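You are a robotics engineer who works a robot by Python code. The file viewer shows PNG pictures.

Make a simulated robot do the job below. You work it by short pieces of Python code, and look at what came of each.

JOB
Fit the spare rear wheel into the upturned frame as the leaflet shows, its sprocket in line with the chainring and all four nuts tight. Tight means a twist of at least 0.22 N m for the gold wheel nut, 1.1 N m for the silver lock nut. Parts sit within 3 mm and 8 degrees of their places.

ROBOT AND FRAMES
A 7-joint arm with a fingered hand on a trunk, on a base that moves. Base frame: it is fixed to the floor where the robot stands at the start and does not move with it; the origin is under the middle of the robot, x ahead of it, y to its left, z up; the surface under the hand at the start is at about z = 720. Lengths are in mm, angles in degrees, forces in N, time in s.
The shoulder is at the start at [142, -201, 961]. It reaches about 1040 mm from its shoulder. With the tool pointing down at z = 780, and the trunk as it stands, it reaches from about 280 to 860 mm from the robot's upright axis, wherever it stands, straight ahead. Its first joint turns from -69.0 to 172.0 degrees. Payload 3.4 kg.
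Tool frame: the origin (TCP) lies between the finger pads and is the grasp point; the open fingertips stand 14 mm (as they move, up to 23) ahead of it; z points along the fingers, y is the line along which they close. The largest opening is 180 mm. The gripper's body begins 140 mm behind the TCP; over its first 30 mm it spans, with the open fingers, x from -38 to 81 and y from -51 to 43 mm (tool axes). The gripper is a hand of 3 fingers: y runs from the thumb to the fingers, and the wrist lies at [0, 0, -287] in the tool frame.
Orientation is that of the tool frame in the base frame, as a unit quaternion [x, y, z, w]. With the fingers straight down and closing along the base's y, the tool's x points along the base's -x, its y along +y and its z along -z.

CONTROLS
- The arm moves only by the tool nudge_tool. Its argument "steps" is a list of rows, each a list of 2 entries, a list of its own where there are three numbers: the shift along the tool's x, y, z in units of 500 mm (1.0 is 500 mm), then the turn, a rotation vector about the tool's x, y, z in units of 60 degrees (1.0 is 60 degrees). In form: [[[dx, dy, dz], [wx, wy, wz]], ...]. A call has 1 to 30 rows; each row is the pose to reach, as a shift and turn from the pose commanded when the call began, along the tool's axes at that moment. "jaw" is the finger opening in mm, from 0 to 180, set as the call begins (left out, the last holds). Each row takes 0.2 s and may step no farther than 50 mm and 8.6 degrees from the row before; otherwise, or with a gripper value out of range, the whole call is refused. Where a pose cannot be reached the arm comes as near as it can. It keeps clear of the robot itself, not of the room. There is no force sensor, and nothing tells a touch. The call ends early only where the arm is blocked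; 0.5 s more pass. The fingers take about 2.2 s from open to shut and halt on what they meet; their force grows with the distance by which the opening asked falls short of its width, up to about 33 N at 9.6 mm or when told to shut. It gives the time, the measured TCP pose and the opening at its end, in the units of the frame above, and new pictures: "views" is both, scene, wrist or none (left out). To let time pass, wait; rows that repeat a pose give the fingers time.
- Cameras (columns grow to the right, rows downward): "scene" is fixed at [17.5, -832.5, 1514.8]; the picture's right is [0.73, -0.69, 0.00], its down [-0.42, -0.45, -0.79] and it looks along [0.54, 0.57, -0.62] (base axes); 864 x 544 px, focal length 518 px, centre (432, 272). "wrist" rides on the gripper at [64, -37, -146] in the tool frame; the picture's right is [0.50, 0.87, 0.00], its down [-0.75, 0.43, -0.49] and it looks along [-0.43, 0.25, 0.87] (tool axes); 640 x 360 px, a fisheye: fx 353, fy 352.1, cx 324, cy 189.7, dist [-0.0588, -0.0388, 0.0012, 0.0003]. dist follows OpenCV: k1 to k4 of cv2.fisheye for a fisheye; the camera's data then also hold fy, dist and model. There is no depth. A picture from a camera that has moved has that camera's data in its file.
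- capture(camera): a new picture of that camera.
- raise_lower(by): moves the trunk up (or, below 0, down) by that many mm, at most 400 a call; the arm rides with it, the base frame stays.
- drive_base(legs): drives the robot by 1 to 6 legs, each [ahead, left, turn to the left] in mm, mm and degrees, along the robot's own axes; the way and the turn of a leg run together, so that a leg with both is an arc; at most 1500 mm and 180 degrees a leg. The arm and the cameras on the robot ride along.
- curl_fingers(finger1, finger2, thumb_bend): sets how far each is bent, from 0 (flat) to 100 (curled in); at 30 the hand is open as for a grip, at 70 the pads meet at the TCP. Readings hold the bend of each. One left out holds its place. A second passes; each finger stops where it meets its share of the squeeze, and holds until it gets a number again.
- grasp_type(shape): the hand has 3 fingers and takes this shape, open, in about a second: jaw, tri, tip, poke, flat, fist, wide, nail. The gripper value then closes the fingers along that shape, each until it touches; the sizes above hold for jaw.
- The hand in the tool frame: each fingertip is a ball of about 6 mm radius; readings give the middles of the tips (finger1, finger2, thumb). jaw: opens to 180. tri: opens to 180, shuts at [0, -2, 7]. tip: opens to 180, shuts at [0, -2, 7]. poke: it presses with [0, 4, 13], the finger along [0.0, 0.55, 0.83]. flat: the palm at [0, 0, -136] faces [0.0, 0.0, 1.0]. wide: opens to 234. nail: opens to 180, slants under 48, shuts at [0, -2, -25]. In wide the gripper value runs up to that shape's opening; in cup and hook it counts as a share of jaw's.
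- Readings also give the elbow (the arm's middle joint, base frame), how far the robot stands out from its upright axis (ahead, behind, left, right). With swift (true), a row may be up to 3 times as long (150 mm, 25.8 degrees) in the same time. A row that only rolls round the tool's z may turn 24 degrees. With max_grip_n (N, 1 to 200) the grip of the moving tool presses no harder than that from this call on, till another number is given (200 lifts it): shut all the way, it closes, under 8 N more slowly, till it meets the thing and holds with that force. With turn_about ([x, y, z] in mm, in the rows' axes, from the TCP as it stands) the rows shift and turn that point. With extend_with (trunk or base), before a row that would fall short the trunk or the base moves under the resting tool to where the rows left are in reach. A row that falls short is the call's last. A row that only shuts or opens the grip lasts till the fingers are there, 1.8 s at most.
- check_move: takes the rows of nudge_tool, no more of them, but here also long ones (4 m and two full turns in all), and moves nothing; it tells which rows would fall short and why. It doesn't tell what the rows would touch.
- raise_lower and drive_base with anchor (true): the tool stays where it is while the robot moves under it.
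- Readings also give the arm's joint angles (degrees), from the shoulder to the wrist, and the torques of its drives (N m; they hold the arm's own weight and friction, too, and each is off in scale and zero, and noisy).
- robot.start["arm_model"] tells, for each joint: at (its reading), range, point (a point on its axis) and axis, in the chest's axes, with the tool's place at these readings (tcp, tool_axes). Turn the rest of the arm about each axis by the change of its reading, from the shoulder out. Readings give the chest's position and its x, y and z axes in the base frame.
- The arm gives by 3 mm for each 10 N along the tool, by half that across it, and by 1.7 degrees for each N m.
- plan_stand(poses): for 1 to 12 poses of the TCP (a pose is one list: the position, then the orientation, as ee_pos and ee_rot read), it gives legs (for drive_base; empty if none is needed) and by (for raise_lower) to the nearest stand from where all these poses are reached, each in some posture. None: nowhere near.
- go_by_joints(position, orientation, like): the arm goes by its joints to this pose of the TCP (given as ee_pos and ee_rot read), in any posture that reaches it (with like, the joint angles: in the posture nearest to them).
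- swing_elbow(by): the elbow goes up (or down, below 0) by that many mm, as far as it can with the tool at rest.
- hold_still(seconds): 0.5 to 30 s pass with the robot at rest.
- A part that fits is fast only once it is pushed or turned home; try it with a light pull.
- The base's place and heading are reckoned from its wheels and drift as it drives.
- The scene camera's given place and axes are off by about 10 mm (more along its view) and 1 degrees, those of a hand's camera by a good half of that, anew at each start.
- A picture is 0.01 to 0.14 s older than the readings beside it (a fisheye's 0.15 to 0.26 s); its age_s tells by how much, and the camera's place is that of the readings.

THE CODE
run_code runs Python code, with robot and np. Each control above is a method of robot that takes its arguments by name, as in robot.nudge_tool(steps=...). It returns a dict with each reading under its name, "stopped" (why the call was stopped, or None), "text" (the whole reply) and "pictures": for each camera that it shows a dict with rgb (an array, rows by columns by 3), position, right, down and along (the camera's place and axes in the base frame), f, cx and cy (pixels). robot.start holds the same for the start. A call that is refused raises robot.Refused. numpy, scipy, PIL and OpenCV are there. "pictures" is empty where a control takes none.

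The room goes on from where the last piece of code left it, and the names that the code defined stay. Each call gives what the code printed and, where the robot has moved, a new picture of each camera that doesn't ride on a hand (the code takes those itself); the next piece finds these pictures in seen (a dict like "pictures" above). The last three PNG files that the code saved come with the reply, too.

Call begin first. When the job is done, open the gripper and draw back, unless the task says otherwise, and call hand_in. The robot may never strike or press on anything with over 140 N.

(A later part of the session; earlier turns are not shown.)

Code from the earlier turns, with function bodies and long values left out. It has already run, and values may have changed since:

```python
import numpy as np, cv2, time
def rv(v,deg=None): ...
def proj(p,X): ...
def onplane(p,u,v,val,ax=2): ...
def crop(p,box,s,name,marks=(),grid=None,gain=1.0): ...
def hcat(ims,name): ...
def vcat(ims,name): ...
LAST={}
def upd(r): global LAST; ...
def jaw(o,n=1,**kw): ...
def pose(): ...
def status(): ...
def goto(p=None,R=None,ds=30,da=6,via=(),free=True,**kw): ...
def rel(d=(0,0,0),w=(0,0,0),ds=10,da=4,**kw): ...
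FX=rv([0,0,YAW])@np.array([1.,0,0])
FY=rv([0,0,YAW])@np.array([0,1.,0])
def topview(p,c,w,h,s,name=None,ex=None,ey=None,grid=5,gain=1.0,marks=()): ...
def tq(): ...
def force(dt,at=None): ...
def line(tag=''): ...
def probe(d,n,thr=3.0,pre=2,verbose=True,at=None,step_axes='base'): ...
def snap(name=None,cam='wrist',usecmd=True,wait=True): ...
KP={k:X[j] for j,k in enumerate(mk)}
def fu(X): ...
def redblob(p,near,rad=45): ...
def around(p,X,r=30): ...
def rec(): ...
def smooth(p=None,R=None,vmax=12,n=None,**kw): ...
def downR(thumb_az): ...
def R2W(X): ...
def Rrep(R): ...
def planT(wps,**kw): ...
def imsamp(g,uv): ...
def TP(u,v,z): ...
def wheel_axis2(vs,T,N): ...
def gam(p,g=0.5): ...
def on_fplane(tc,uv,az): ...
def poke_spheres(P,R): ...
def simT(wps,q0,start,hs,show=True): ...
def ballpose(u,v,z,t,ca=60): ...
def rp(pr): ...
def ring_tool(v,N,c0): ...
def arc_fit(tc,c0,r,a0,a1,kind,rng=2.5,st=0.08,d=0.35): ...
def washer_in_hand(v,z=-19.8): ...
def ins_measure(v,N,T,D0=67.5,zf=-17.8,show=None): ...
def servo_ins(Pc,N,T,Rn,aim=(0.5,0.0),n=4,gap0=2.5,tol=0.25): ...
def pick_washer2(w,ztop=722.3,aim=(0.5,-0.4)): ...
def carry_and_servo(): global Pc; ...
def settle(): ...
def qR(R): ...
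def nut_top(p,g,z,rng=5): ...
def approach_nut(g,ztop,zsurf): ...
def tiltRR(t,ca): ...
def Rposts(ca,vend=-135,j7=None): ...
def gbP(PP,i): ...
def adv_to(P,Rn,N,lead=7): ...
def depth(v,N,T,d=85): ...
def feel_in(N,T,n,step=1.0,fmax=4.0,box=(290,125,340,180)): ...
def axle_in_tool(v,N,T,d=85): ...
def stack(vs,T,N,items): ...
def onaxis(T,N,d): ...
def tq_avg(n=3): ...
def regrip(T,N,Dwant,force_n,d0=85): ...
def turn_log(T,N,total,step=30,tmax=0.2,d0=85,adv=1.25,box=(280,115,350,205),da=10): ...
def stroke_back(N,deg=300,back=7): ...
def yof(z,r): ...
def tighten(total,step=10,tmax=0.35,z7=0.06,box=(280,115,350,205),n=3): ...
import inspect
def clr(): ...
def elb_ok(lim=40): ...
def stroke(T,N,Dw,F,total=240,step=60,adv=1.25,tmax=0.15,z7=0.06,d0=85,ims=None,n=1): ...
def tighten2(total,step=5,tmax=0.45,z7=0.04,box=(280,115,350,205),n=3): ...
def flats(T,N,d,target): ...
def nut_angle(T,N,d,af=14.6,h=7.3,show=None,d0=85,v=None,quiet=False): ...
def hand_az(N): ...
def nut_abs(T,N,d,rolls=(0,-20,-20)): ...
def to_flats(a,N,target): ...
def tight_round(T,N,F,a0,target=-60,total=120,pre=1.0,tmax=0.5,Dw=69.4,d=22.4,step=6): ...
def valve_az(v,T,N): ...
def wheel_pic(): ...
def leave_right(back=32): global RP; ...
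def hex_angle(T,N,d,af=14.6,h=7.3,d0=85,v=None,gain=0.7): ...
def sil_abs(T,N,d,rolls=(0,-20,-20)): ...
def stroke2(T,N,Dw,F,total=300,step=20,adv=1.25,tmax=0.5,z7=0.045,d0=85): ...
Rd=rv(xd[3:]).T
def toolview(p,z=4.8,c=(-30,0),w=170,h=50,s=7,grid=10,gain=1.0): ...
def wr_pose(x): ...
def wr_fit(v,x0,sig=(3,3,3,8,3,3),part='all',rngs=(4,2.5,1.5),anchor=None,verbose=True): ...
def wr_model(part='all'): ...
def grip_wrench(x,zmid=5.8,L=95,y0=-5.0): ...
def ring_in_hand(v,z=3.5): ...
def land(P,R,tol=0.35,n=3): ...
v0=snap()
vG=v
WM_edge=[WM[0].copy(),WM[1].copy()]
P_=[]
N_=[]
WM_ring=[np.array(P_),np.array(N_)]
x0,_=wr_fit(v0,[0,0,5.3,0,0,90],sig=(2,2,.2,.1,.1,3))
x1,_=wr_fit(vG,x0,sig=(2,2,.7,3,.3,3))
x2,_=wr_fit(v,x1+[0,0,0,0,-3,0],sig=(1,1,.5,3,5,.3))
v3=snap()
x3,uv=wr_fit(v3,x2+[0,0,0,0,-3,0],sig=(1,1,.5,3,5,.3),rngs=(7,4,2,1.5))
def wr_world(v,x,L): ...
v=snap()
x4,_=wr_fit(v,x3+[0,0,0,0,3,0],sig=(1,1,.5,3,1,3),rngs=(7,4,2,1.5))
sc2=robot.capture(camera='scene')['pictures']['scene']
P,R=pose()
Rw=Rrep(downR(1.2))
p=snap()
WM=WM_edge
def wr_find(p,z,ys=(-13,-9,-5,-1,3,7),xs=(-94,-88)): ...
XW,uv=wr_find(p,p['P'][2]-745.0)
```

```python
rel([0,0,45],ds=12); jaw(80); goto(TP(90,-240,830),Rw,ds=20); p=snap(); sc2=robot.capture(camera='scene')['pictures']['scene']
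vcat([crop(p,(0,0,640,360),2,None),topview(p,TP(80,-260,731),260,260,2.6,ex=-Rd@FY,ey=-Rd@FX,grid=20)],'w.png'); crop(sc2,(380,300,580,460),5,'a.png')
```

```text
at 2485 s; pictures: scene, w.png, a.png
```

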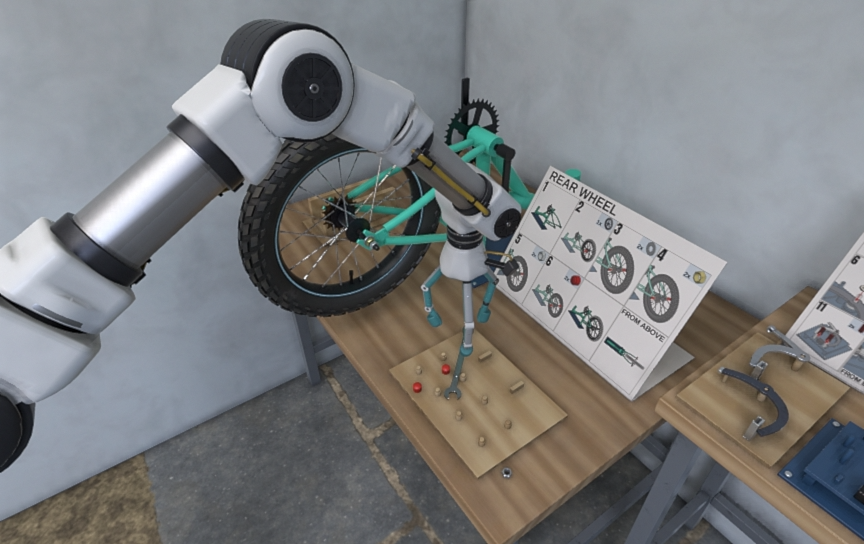

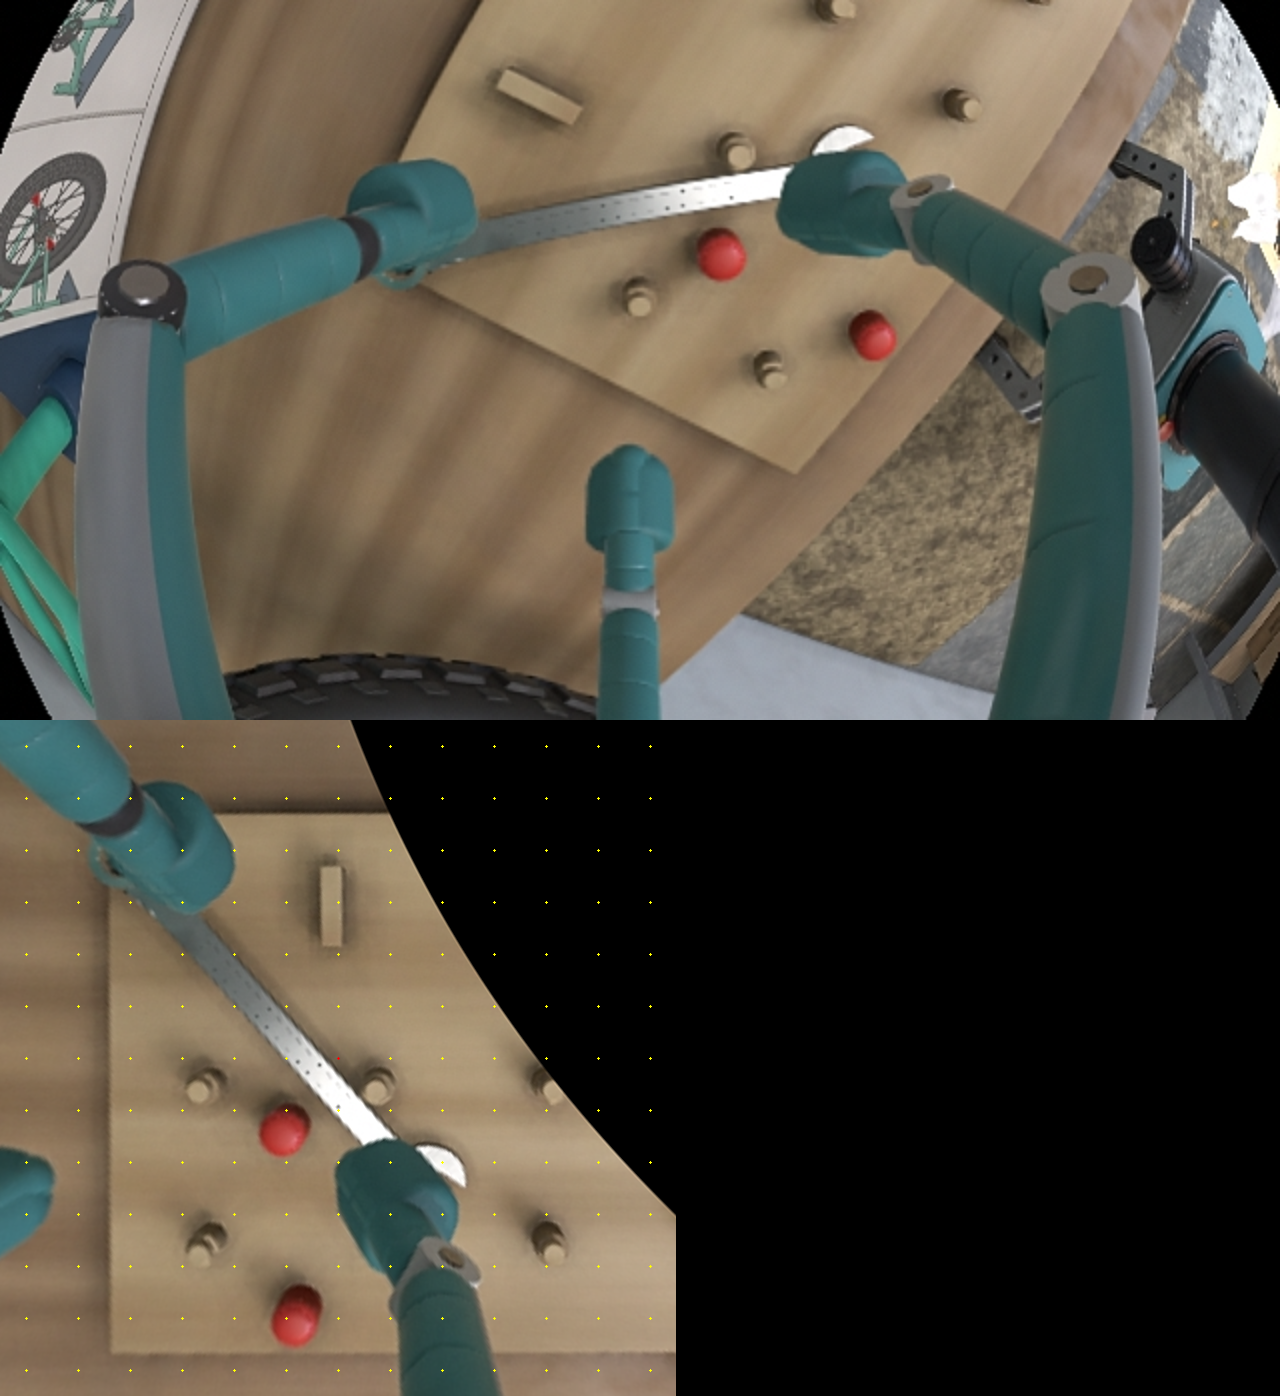

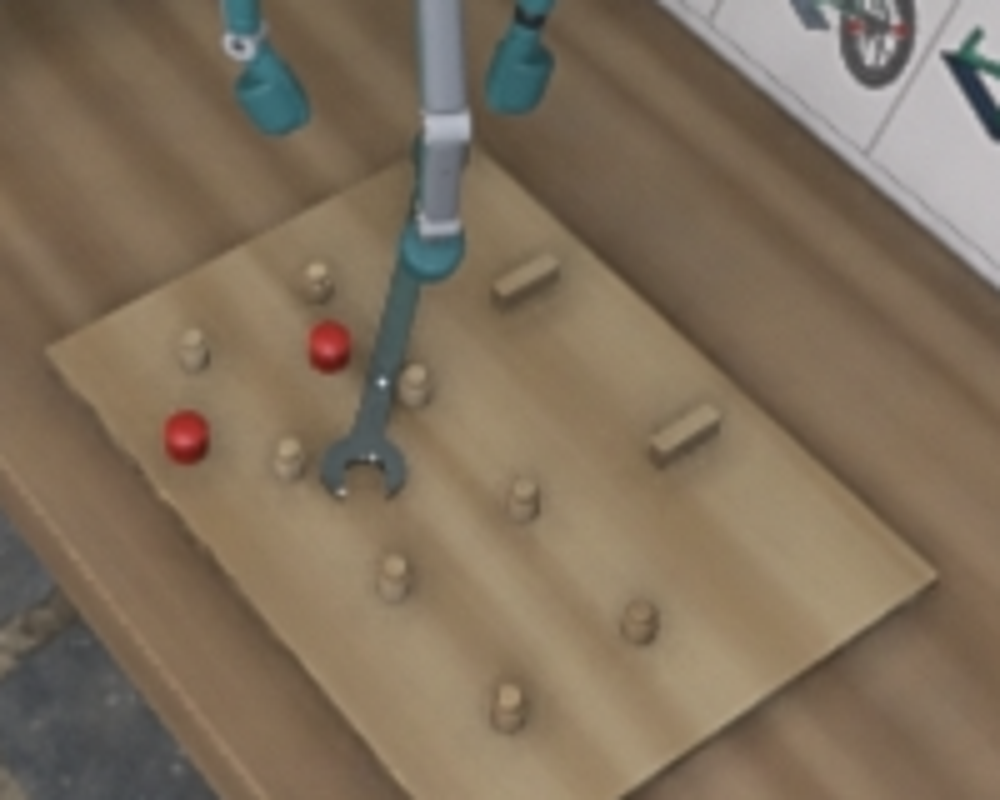

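```python
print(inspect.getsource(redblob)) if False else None
jaw(32); Rc=Rrep(downR(0)); goto(TP(55,-239,790),Rc,ds=15); p=snap(); g=TP(54.5,-239,742)
def capfind(p,g,zc):
    uv=proj(p,g); im=p['rgb'].astype(float); yy,xx=np.mgrid[:360,:640]; m=(im[...,0]>1.9*im[...,1])&(im[...,0]>1.9*im[...,2])&(im[...,0]>50)&(np.hypot(xx-uv[0],yy-uv[1])<40)
    m=cv2.morphologyEx(m.astype(np.uint8),cv2.MORPH_CLOSE,np.ones((5,5),np.uint8)); cs=max(cv2.findContours(m,cv2.RETR_EXTERNAL,cv2.CHAIN_APPROX_NONE)[0],key=cv2.contourArea); Mo=cv2.moments(cs); c=(Mo['m10']/Mo['m00'],Mo['m01']/Mo['m00'])
    return onplane(p,*c,zc),c
g,c=capfind(p,g,735); print(g,np.round(fu(R2W(g)),1)); hcat([crop(p,around(p,g,40),6,None,marks=[c]),crop(p,(0,0,640,360),1.3,None)],'w.png')
```

```text
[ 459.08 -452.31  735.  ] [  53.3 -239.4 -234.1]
at 2488 s; pictures: scene, w.png
```

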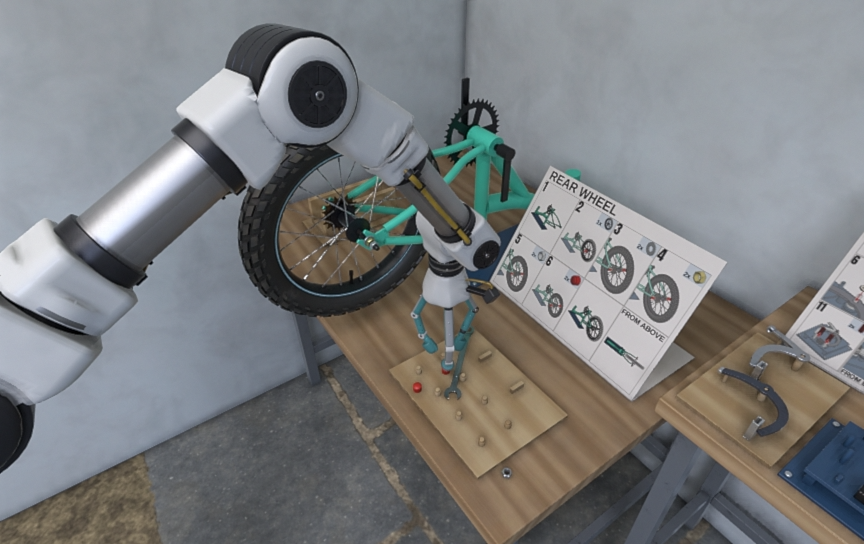

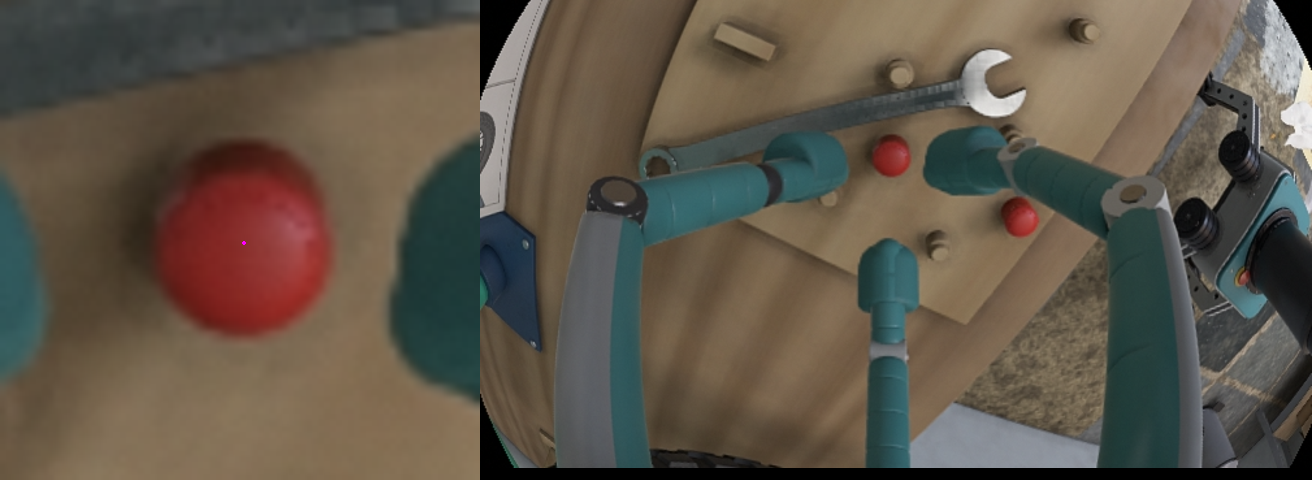

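```python
Rc=Rrep(downR(13)); goto([g[0],g[1],770],Rc,ds=8); p=snap(); g,c=capfind(p,g,735); print(g); land([g[0],g[1],744],Rc); a=snap(); jaw(0,1,max_grip_n=6); line(); rel([0,0,8],ds=4); rel([0,0,40],ds=10); b=snap(); line()
hcat([crop(x,(262,95,372,205),4,None) for x in (a,b)],'w.png')
```

```text
[ 458.38 -452.56  735.  ]
landed off by [-0.3 -0.6 -1.8]
 cmd [ 456.9  -452.21  743.6 ] dev [ 1.2  -0.79 -1.6 ] tq [ 3.45 23.61 -0.31 -5.72  0.63 -0.13  0.07] tips [  9.    5.9   7.3 -11.6   7.2   7.4   0.3 -12.2   6.3] o 13.3
 cmd [ 456.9  -452.21  791.6 ] dev [ 2.4  -0.79 -0.8 ] tq [ 2.6  22.02  0.43 -6.94  0.65 -0.03  0.1 ] tips [  9.8   5.    7.7 -11.6   7.2   7.4   0.3 -12.2   6.3] o 13.2
at 2501 s; pictures: scene, w.png
```

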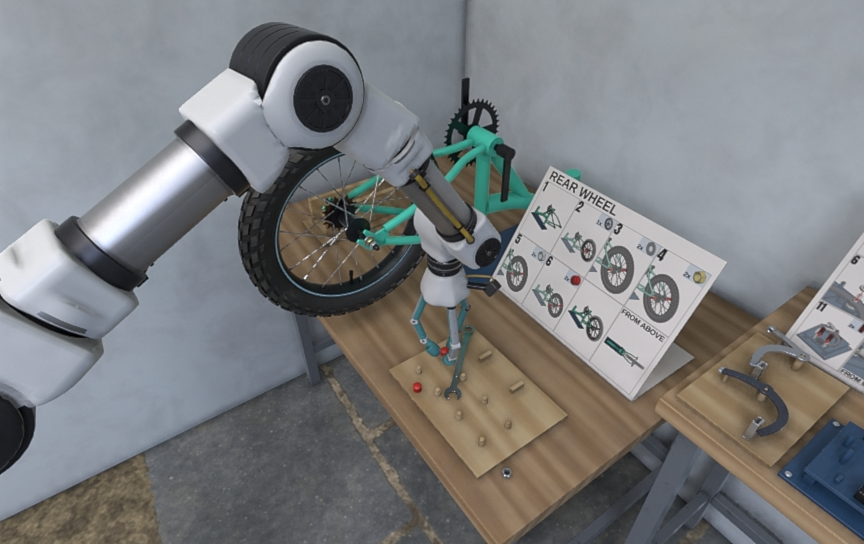

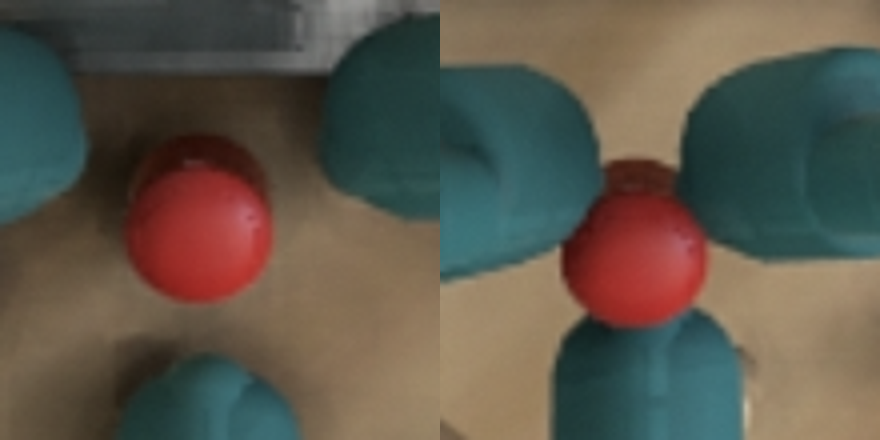

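```python
goto(TP(82,-494,792),Rc,ds=25); goto(TP(82,-494,745),Rc,ds=10); probe([0,0,-1.0],13,thr=1.8); line(); jaw(30); a=snap(); rel([0,0,50],ds=10); p=snap(); g,c=capfind(p,TP(82,-494,728),728); KP['capA']=R2W(g); print(np.round(fu(KP['capA']),1))
Rw=Rrep(downR(-46.8)); wps=[(TP(88,-400,800),Rc),(TP(88,-235,790),Rw),(TP(88,-235,741),Rw)]; planT(wps)
goto(*wps[0],ds=25); goto(*wps[1],ds=25,da=7); jaw(42); p2=snap(); vcat([crop(p,(160,50,480,230),2,None),toolview(p2,z=790-733,c=(0,0),w=220,h=110,s=5)],'w.png'); status()
```

```text
touch at [ 429.86 -706.96  733.19] F [-0.18  0.    2.49] hist [0.1, -0.2, -0.3, -0.4, -0.2, 0.1, 0.6, -0.3, 2.5] dev [0.84 0.46 1.41]
 cmd [ 429.86 -706.96  733.19] dev [0.84 0.46 1.41] tq [-5.09 19.84 -1.69 -6.07  0.78 -0.13 -0.02] tips [  8.6   4.9   7.1 -11.9   7.5   7.1   0.3 -12.2   6.3] o 13.8
[  83.2 -492.  -241.1]
ikerr 0.0 q [-26. 115. -70.  76.  20.  37.  39.] {'palm': (104, 'frame'), 'cam': (151, 'table'), 'fing': (39, 'table'), 'upper': (241, 'wheel'), 'elbow': (201, 'wheel'), 'fore': (106, 'frame'), 'wrist': (59, 'frame')}
t 2521.1 pos [ 493.9 -456.1  790.1] z [ 0.  0. -1.] y [-0.51  0.86 -0.  ] dev [ 0.43 -0.14  0.61] [ 0.01 -0.06  0.27] open 40.1 q [-20.3, 121.2, -76.7, 81.1, 21.3, 39.4, 36.8] elbow [224.7, -432.2, 1338.2]
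at 2521 s; pictures: scene, w.png
```

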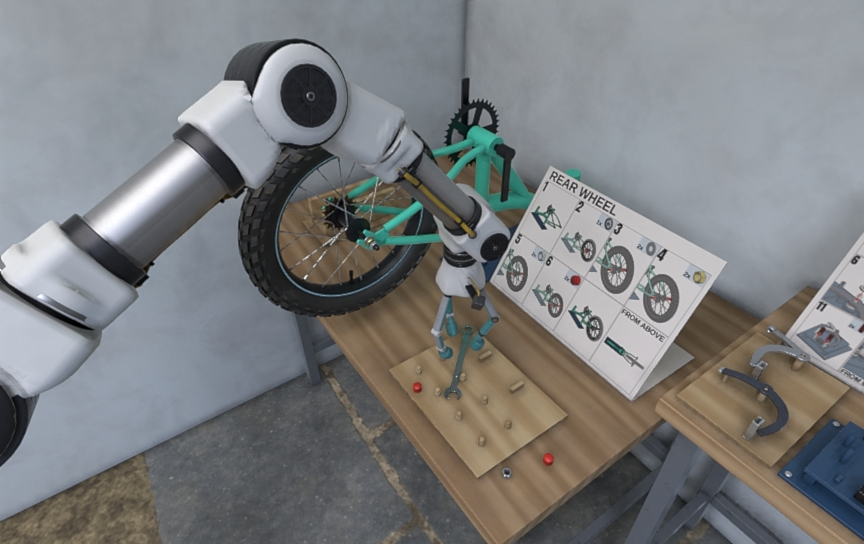

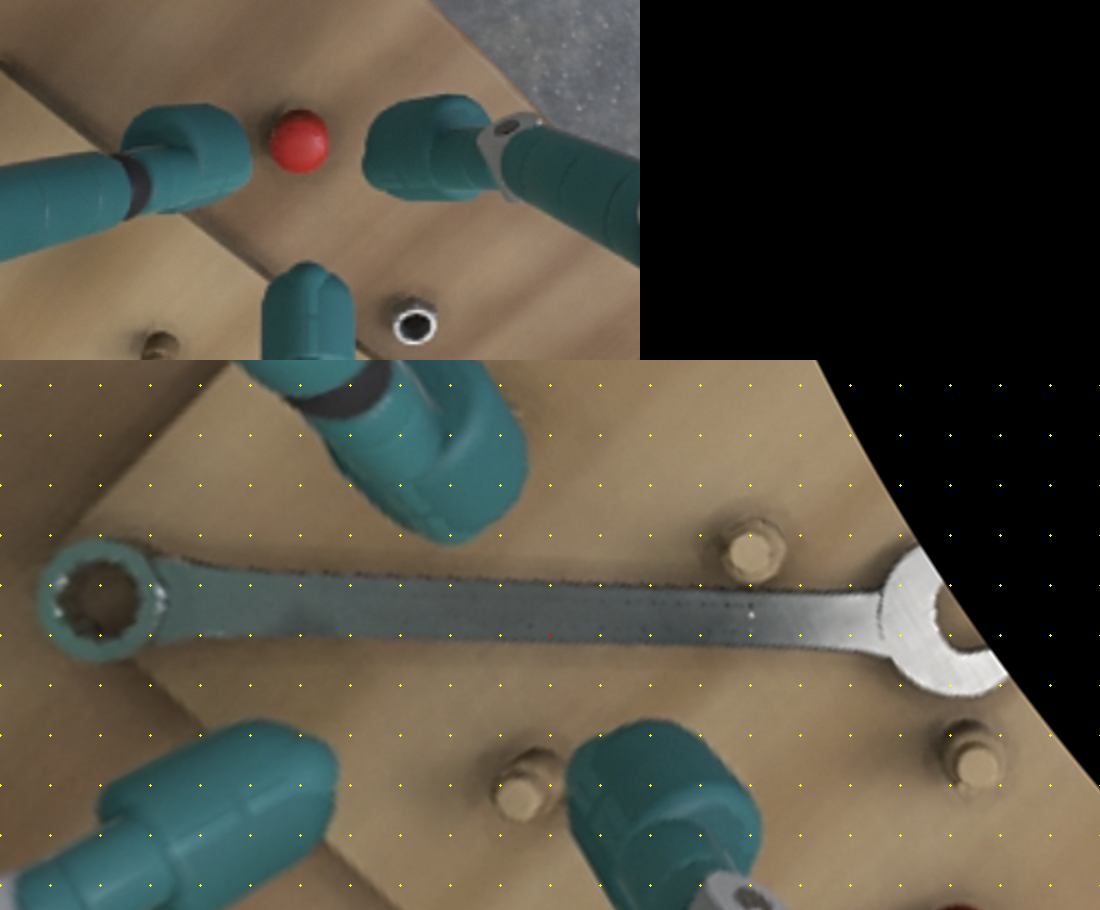

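```python
goto(pose()[0]+[0,0,-32],ds=8); p=snap(); XW,uv=wr_find(p,p['P'][2]-733.5,ys=(-9,-6),xs=(-90,)); PWL=p
x=grip_wrench(XW,zmid=15,L=92); probe([0,0,-0.8],12,thr=2.0); PW0=snap(); line(); x,_=wr_fit(PW0,x+[0,0,-4.5,0,0,0]); ims=[toolview(PW0,z=8,s=5)]
jaw(0,1,max_grip_n=6); v=snap(); line(); x,uv=wr_fit(v,x); ims.append(toolview(v,z=8,s=5)); vcat(ims,'w.png')
```

```text
wrench ring [-90.02  -6.89  23.56] roll,pitch,yaw [ 0.  -0.3  1.4] res 0.11 at x=0: [-0.02 -4.65 27.5 ] L 90.1
touch at [ 492.21 -456.15  741.06] F [1.19 0.54 2.37] hist [0.0, -0.2, 2.4] dev [-0.21  0.35  1.74]
 cmd [ 492.21 -456.15  741.06] dev [-0.21  0.45  1.74] tq [ 4.57 19.26 -1.58 -5.52  0.61 -0.06  0.03] tips [ 23.1  12.4   7.2 -23.5  12.8   7.2   0.4 -26.5   8.2] o 40.9
wrench ring [-91.07  -5.51   7.77] roll,pitch,yaw [-0.1 -1.6  0.2] res 0.09 at x=0: [-0.1  -5.24 13.74] L 91.1
 cmd [ 492.21 -456.15  741.06] dev [-0.11  1.85  2.94] tq [ 4.15 18.63 -2.02 -5.92  0.43 -0.26  0.  ] tips [  6.2   4.    7.6  -7.1   5.4   8.5  -0.3 -16.4   8.1] o 7.4
wrench ring [-91.14  -5.37   8.58] roll,pitch,yaw [-0.  -1.5  0.1] res 0.1 at x=0: [-0.09 -5.15 14.46] L 91.2
at 2530 s; pictures: scene, w.png
```

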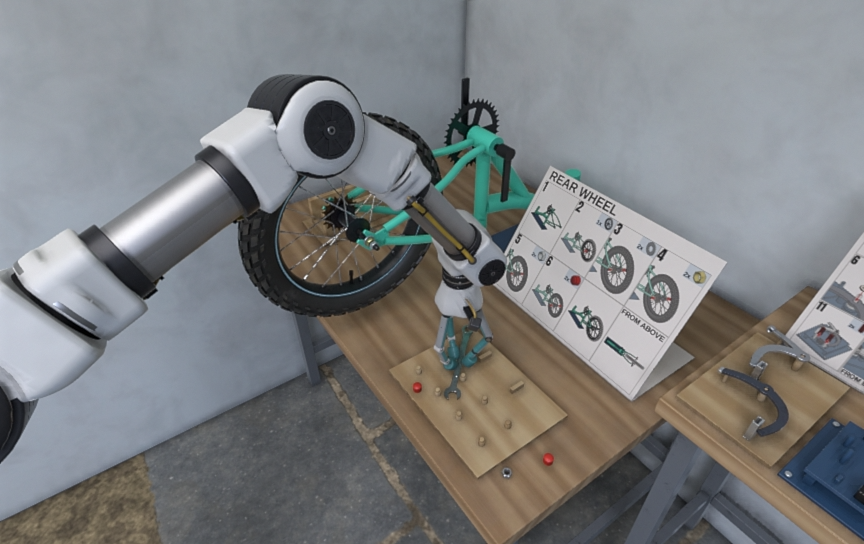

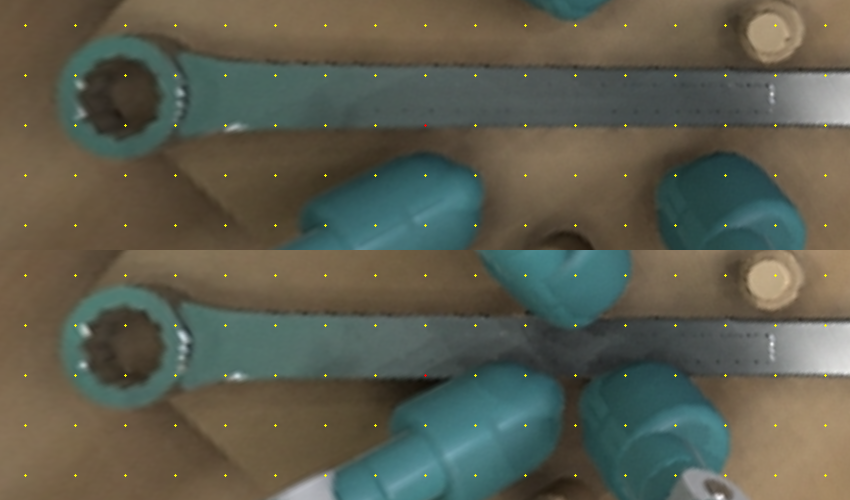

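```python
jaw(22); rel([0,0,-1.5]); t0=tq(); line(); jaw(0,1,max_grip_n=6); v=snap(); line(); print(force(tq()-t0)); x,uv=wr_fit(v,x); ims=[toolview(v,z=8,s=5)]
rel([0,0,9],ds=2); v=snap(); line(); x,uv=wr_fit(v,x); ims.append(toolview(v,z=8,s=5)); vcat(ims,'w.png')
```

```text
cmd [ 492.21 -456.15  739.56] dev [-0.41  1.15  2.84] tq [ 4.31 19.57 -1.69 -4.81  0.51 -0.1   0.05] tips [ 14.7   8.4   6.5 -15.6   8.9   6.5  -0.2 -17.8   7.6] o 23.9
 cmd [ 492.21 -456.15  739.56] dev [0.09 2.45 3.04] tq [ 2.89 18.44 -1.64 -5.57  0.38 -0.34  0.09] tips [  5.6   3.    7.8  -4.4   4.7   7.    0.4 -14.5   6.6] o 10.9
[-0.61  1.02  0.8 ]
wrench ring [-91.19  -6.33   8.93] roll,pitch,yaw [ 0.2 -1.5 -0.3] res 0.1 at x=0: [-0.09 -6.79 14.84] L 91.2
 cmd [ 492.21 -456.15  748.56] dev [ 0.39  0.45 -0.56] tq [ 4.73 21.25 -1.79 -6.74  0.83 -0.08  0.06] tips [  4.4   2.2   7.   -4.5   1.6   7.6   0.7 -12.2   5.8] o 7.2
wrench ring [-91.31  -8.57   8.51] roll,pitch,yaw [ 0.2 -2.4  0.9] res 0.11 at x=0: [-0.15 -7.22 15.81] L 91.4
at 2536 s; pictures: scene, w.png
```

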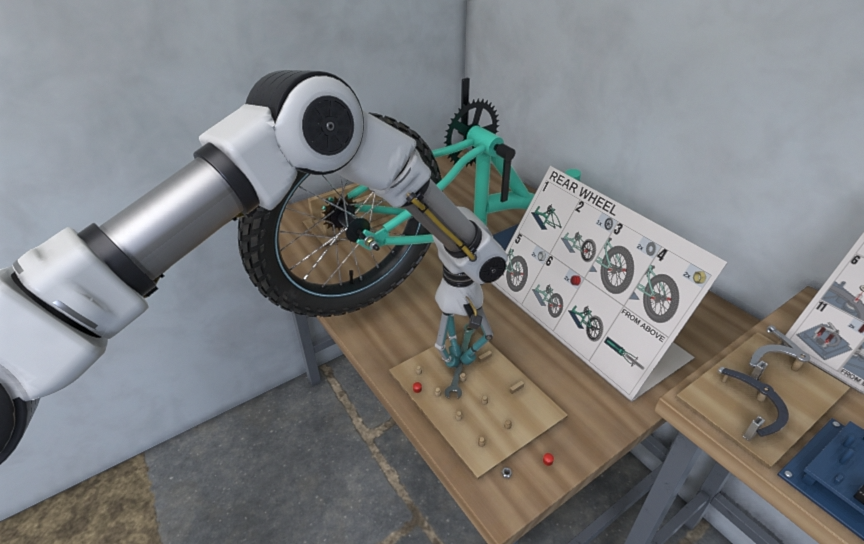

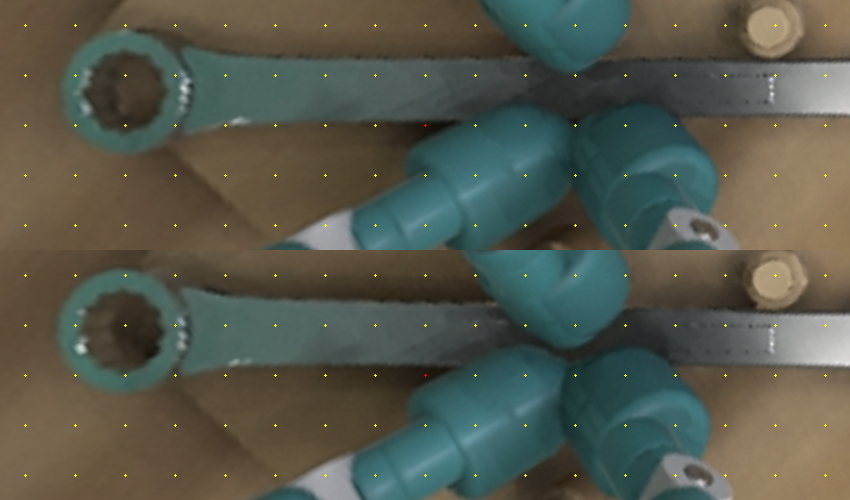

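```python
rel([0,0,6],ds=2); v=snap(); line(); x,uv=wr_fit(v,x); ims=[toolview(v,z=8,s=5)]; upd(robot.hold_still(seconds=4)); v=snap(); line(); x,uv=wr_fit(v,x); ims.append(toolview(v,z=8,s=5)); sc2=robot.capture(camera='scene')['pictures']['scene']
vcat(ims+[hcat([crop(v,(200,0,440,300),2,None,marks=list(uv)),crop(sc2,(410,310,510,420),5,None)],None)],'w.png')
```

```text
cmd [ 492.21 -456.15  754.56] dev [-0.01  1.15  1.54] tq [ 4.46 22.24 -1.45 -7.01  0.72 -0.02  0.07] tips [  4.4   2.2   7.   -4.5   1.6   7.6   0.7 -12.2   5.8] o 7.2
wrench ring [-91.34  -8.62   8.52] roll,pitch,yaw [ 0.4 -2.1  0.8] res 0.11 at x=0: [-0.13 -7.33 15.42] L 91.4
 cmd [ 492.21 -456.15  754.56] dev [-0.01  1.15  1.54] tq [ 4.65 21.55 -1.6  -7.04  0.78 -0.04  0.07] tips [  4.4   2.2   7.   -4.5   1.6   7.6   0.7 -12.2   5.8] o 7.2
wrench ring [-91.34  -8.62   8.56] roll,pitch,yaw [ 0.2 -2.2  0.8] res 0.1 at x=0: [-0.13 -7.32 15.54] L 91.4
at 2542 s; pictures: scene, w.png
```

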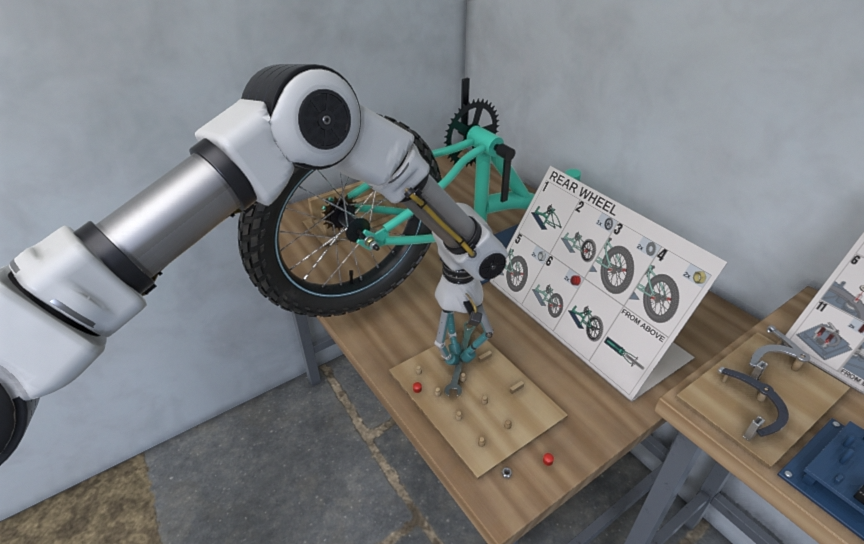

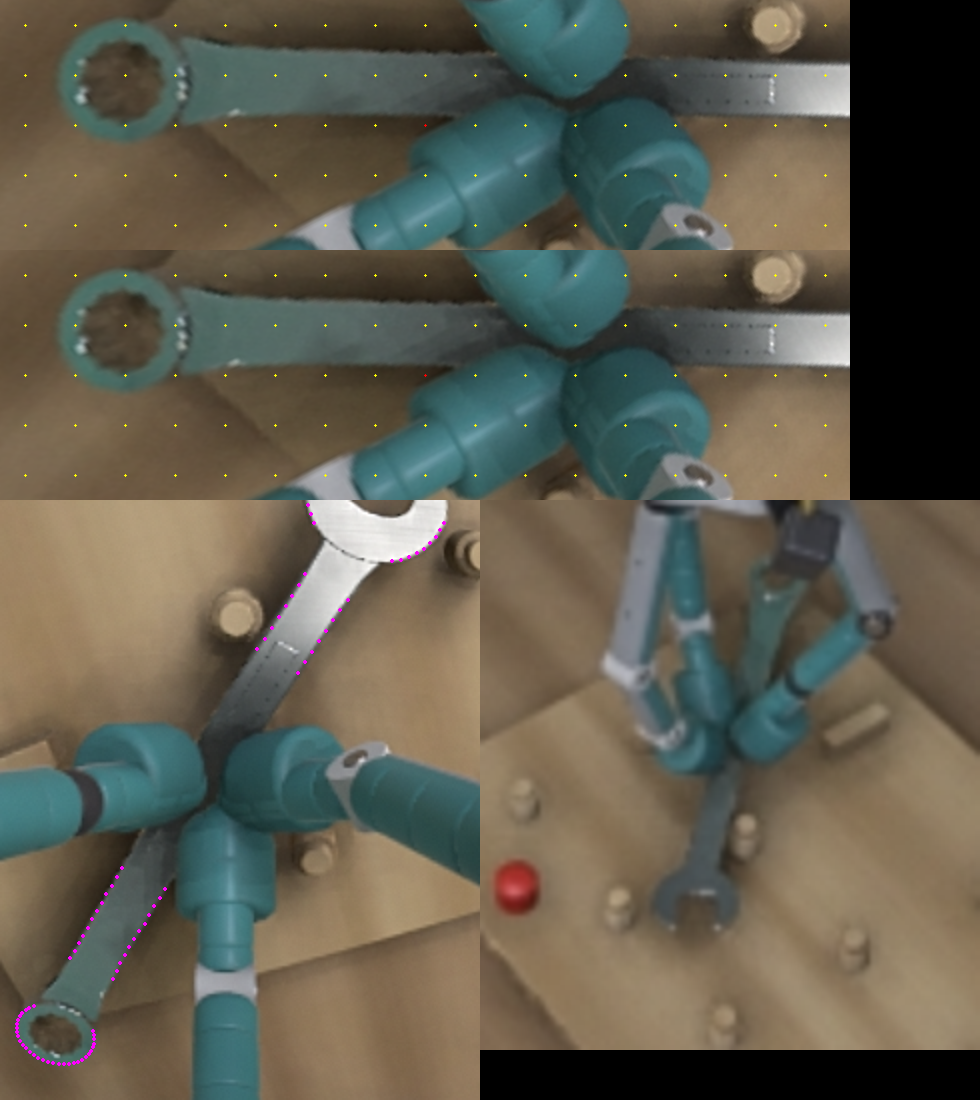

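```python
XH=x.copy()
def place_pose(x,ring_uv=(133,-202),az=1.2,zmid=742.2):
    """hand pose that lays the held wrench with its ring at ring_uv"""
    Rp=Rrep(downR(az))@rv([0,0,-x[5]]); P=TP(ring_uv[0],ring_uv[1],0)-Rp@np.array([x[0],x[1],0]); return P,Rp
smooth(pose()[0]+[0,0,17],n=8); Pp,Rp=place_pose(XH,(135,-202)); Pp[2]=pose()[0][2]; print(np.round(fu(R2W(Pp))))
smooth((pose()[0]+Pp)/2,rv([0,0,24])@pose()[1],n=24); smooth(Pp,Rp,n=24); v=snap(); line(); x,uv=wr_fit(v,XH); crop(v,(200,0,440,300),3,'w.png',marks=list(uv))
```

```text
[ 130. -294. -198.]
 cmd [ 521.39 -522.15  771.56] dev [-0.69  1.05  1.74] tq [ 1.82 25.33 -0.59 -7.84  0.87 -0.08  0.11] tips [  4.4   2.2   7.   -4.5   1.6   7.6   0.7 -12.2   5.8] o 7.2
wrench ring [-91.39  -8.65   8.28] roll,pitch,yaw [-0.1 -1.7  0.7] res 0.1 at x=0: [-0.1  -7.5  14.52] L 91.4
at 2554 s; pictures: scene, w.png
```

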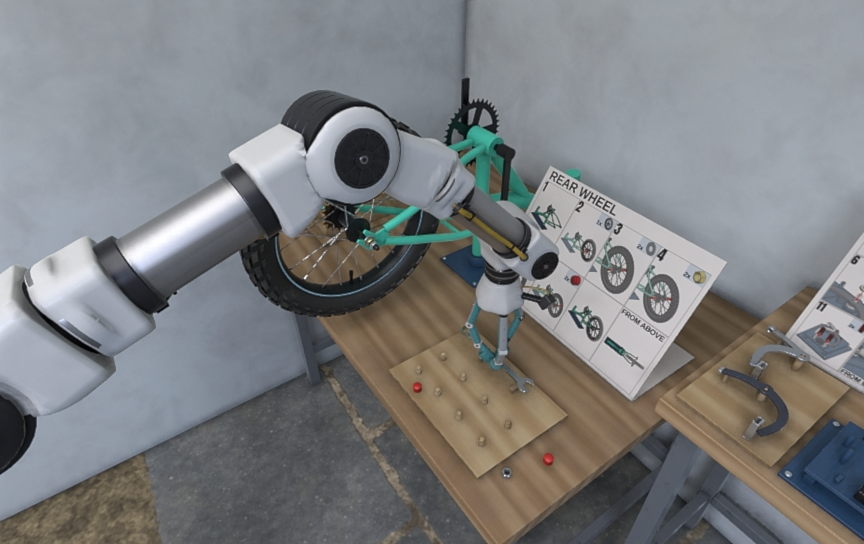

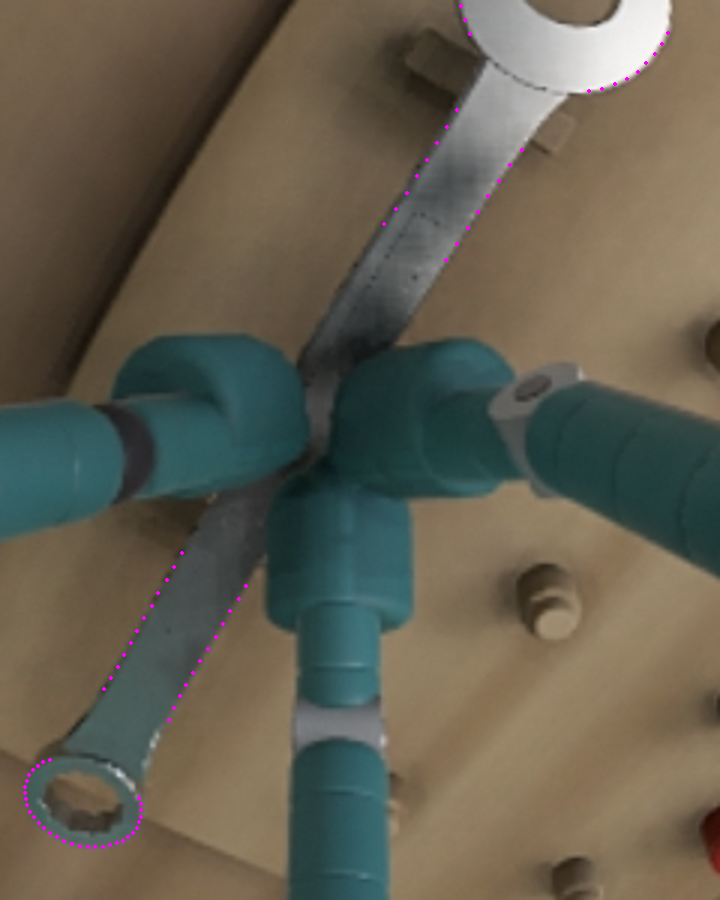

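```python
rel([0,0,-11],ds=3); probe([0,0,-0.8],12,thr=1.8); line(); jaw(22,1,max_grip_n=5); jaw(42); rel([0,0,6],ds=3); p=snap(); XW,uv=wr_find(p,p['P'][2]-745.0,ys=(-9,-6),xs=(-91,)); print(wr_world(p,XW,0),wr_world(p,XW,150))
x=grip_wrench(XW,zmid=10.0,L=92); PW0=snap(); x,_=wr_fit(PW0,x,sig=(3,3,1,1,.3,3)); line(); ims=[toolview(PW0,z=7,s=5)]
for F in (6,10):
    jaw(0,1,max_grip_n=F); v=snap(); line(); x,uv=wr_fit(v,x); ims.append(toolview(v,z=7,s=5))
    if abs(x[3])>6: break
vcat(ims,'w.png')
```

```text
touch at [ 521.39 -522.15  754.16] F [0.53 0.03 2.32] hist [-0.0, -1.4, -0.2, -0.7, -1.6, 2.3] dev [1.11 0.95 0.34]
 cmd [ 521.39 -522.15  754.16] dev [1.11 0.95 0.34] tq [ 1.88 23.33 -0.34 -6.81  0.67  0.01  0.05] tips [  4.4   2.2   7.   -4.5   1.6   7.6   0.7 -12.2   5.8] o 7.4
wrench ring [-91.99  -8.14  17.3 ] roll,pitch,yaw [-0.   0.   0.7] res 0.1 at x=0: [ 0.   -7.05 20.73] L 92.0
[ 134.1 -200.7  740.8] [ 137.6 -350.7  740.8]
wrench ring [-91.08  -6.56   6.51] roll,pitch,yaw [-0.3  0.1  0.1] res 0.1 at x=0: [ 0.01 -6.32  9.78] L 91.1
 cmd [ 523.14 -521.73  750.3 ] dev [-0.34  1.33  0.5 ] tq [ 2.14 25.54 -0.39 -6.88  0.83 -0.11  0.04] tips [ 23.8  14.    6.4 -24.2  13.4   7.9  -0.1 -27.1   8.2] o 40.4
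 cmd [ 523.14 -521.73  750.3 ] dev [-0.34  1.43  0.6 ] tq [ 1.99 25.74 -0.49 -7.61  0.83 -0.08  0.09] tips [  5.3   7.3   5.8  -4.9   6.1   5.8   0.6 -13.7   6.9] o 13.1
wrench ring [-90.97  -4.99   6.25] roll,pitch,yaw [0.4 0.3 0.6] res 0.09 at x=0: [ 0.02 -4.08  9.22] L 91.0
 cmd [ 523.14 -521.73  750.3 ] dev [-0.34  1.93  2.7 ] tq [ 1.07 22.52 -0.27 -6.84  0.69 -0.11  0.07] tips [  4.9   5.7   5.4  -3.5   6.6   5.3  -0.6 -12.    5.6] o 12.8
wrench ring [-90.71  -3.15   6.61] roll,pitch,yaw [16.6 -0.5  0.7] res 0.08 at x=0: [-0.02 -3.04 10.78] L 90.7
at 2569 s; pictures: scene, w.png
```

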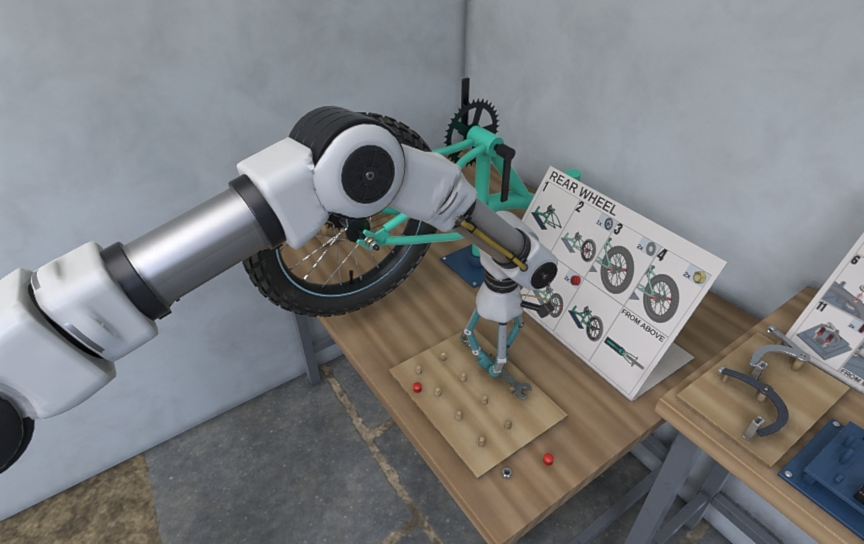

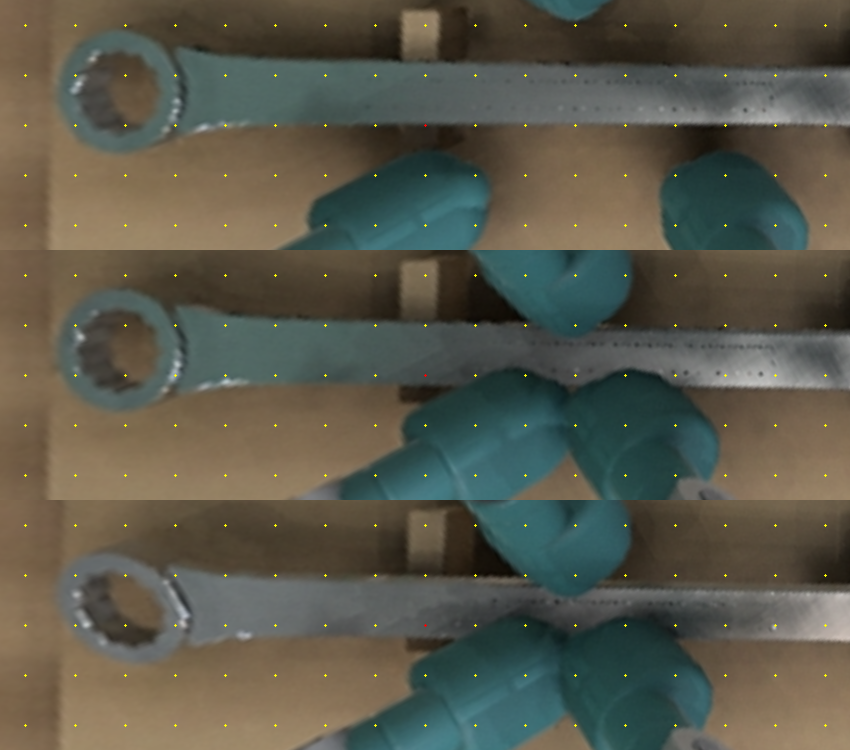

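```python
jaw(20,1,max_grip_n=5); jaw(42); rel([0,0,8],ds=3); p=snap(); XW,uv=wr_find(p,p['P'][2]-745.0,ys=(-7,-3),xs=(-91,)); print(wr_world(p,XW,0),wr_world(p,XW,150))
x=grip_wrench(XW,zmid=7.6,L=91,y0=-5.5); jaw(31,1,max_grip_n=6); PW0=snap(); x,_=wr_fit(PW0,x,sig=(3,3,1,1,.3,3)); line(); print(LAST['bend']); ims=[toolview(PW0,z=5,s=5)]
def curl(**k):
    r=robot.curl_fingers(**k); upd(r); LAST['settled']=False; return r
b0=LAST['bend'][2]
for db in (2.5,4,5.5):
    curl(thumb_bend=b0+db); v=snap(); line(); print(LAST['bend']); x,uv=wr_fit(v,x); ims.append(toolview(v,z=5,s=5))
    if abs(x[3])>6: break
vcat(ims,'w.png')
```

```text
wrench ring [-90.72  -4.96  14.54] roll,pitch,yaw [ 0.  -0.   0.7] res 0.1 at x=0: [-0.   -3.92 18.04] L 90.7
[ 133.8 -201.7  741.1] [ 135.8 -351.7  741.1]
wrench ring [-91.23  -6.05   5.08] roll,pitch,yaw [-0.3  0.3  0.1] res 0.11 at x=0: [ 0.02 -5.92  8.17] L 91.2
 cmd [ 521.48 -521.35  748.2 ] dev [-0.98 -0.15  1.9 ] tq [ 1.48 25.27 -0.87 -7.11  0.8  -0.05  0.01] tips [ 17.9  10.8   7.6 -18.6  10.7   7.8   0.4 -22.5   6.8] o 30.7
[63.0, 63.0, 63.0]
 cmd [ 521.48 -521.35  748.2 ] dev [-0.88 -0.15  1.8 ] tq [ 1.63 25.11 -0.25 -7.33  0.78  0.01  0.09] tips [ 17.9  10.8   7.6 -18.6  10.7   7.8   0.5 -18.1   6.8] o 19.5
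[63.0, 63.0, 65.0]
wrench ring [-91.2   -6.     4.94] roll,pitch,yaw [-0.2  0.5 -0. ] res 0.1 at x=0: [ 0.03 -6.    7.64] L 91.2
 cmd [ 521.48 -521.35  748.2 ] dev [-0.98 -0.15  1.9 ] tq [ 1.45 24.96 -0.4  -7.43  0.83 -0.17  0.05] tips [ 17.9  10.8   7.6 -18.6  10.7   7.8  -0.2 -12.8   7.2] o 16.2
[63.0, 63.0, 67.0]
wrench ring [-91.31  -4.42   6.14] roll,pitch,yaw [-21.1  -1.1  -0.8] res 0.33 at x=0: [-0.05 -4.4  11.22] L 91.3
at 2580 s; pictures: scene, w.png
```

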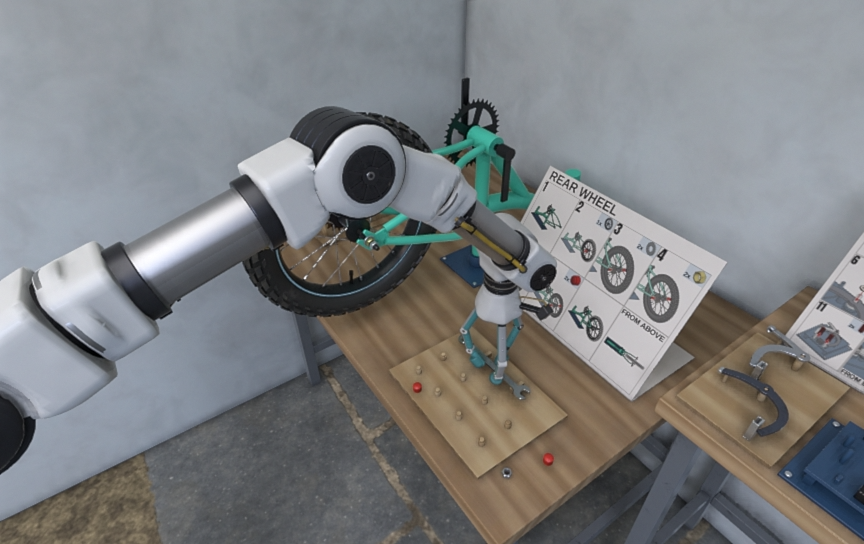

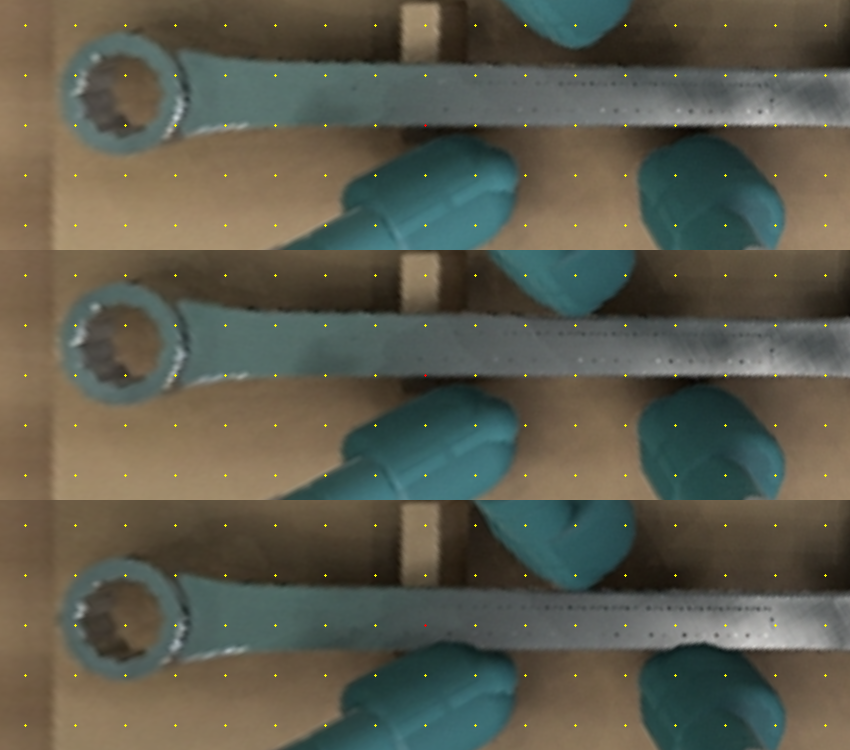

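```python
def wr_score(v,uv):
    g=cv2.GaussianBlur(v['rgb'].astype(np.float32),(0,0),0.8); gm=np.hypot(cv2.Sobel(g,cv2.CV_32F,1,0),cv2.Sobel(g,cv2.CV_32F,0,1)); ok=uv[:,1]>5; return np.sqrt(imsamp(gm,uv[ok]).sum(1)).mean()
def wr_track(v,x,dys=(0,-2.5,2.5,-5,5),dyaw=(0,-2.5,2.5),sig=(1,3,2,8,2,3),**k):
    best=None
    for dy in dys:
        for dw in dyaw:
            x1,uv=wr_fit(v,x+[0,dy-np.radians(dw)*91,0,0,0,dw],sig=sig,verbose=False,**k); s=wr_score(v,uv)
            if best is None or s>best[0]: best=(s,x1)
    return wr_fit(v,best[1],sig=sig,rngs=(2,1.5),**k)
x,uv=wr_track(v,np.array([-91.2,-1.5,5,0,0.3,0])); ims=[]
for db in (5.5,7,8.5):
    curl(thumb_bend=b0+db); v=snap(); line(); print(LAST['bend']); x,uv=wr_track(v,x); ims.append(toolview(v,z=5,s=5))
    if abs(x[3])>6: break
vcat(ims,'w.png')
```

```text
wrench ring [-91.21  -1.03   5.25] roll,pitch,yaw [ 0.8 -0.1  0.1] res 0.1 at x=0: [-0.01 -0.94  8.91] L 91.2
 cmd [ 521.48 -521.35  748.2 ] dev [-1.08 -0.15  2.  ] tq [ 1.41 24.91 -0.43 -7.46  0.78 -0.05  0.08] tips [ 18.9  11.6   7.3 -19.8  11.8   7.8   0.  -11.    7.9] o 14.9
[63.0, 63.0, 69.0]
wrench ring [-91.12  -0.     5.04] roll,pitch,yaw [ 0.4 -0.1  0.1] res 0.1 at x=0: [-0.01  0.08  8.74] L 91.1
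 cmd [ 521.48 -521.35  748.2 ] dev [-0.88 -0.15  1.8 ] tq [ 1.73 25.1  -0.7  -7.04  0.8   0.06  0.1 ] tips [ 18.9  14.4   8.4 -19.   13.5   8.1   0.   -8.4   8. ] o 13.9
[62.0, 62.0, 70.0]
wrench ring [-91.23   2.33   5.08] roll,pitch,yaw [ 1.4 -0.3  0.1] res 0.11 at x=0: [-0.02  2.43  9.  ] L 91.2
 cmd [ 521.48 -521.35  748.2 ] dev [-0.88 -0.15  1.9 ] tq [ 1.62 24.89 -0.31 -7.05  0.77  0.01  0.05] tips [ 18.9  14.4   8.4 -18.3  14.1   8.4   0.2  -7.7   6.6] o 13.8
[62.0, 62.0, 70.0]
wrench ring [-91.19   2.96   5.15] roll,pitch,yaw [ 1.8 -0.4  0.1] res 0.12 at x=0: [-0.02  3.06  9.21] L 91.2
at 2584 s; pictures: scene, w.png
```

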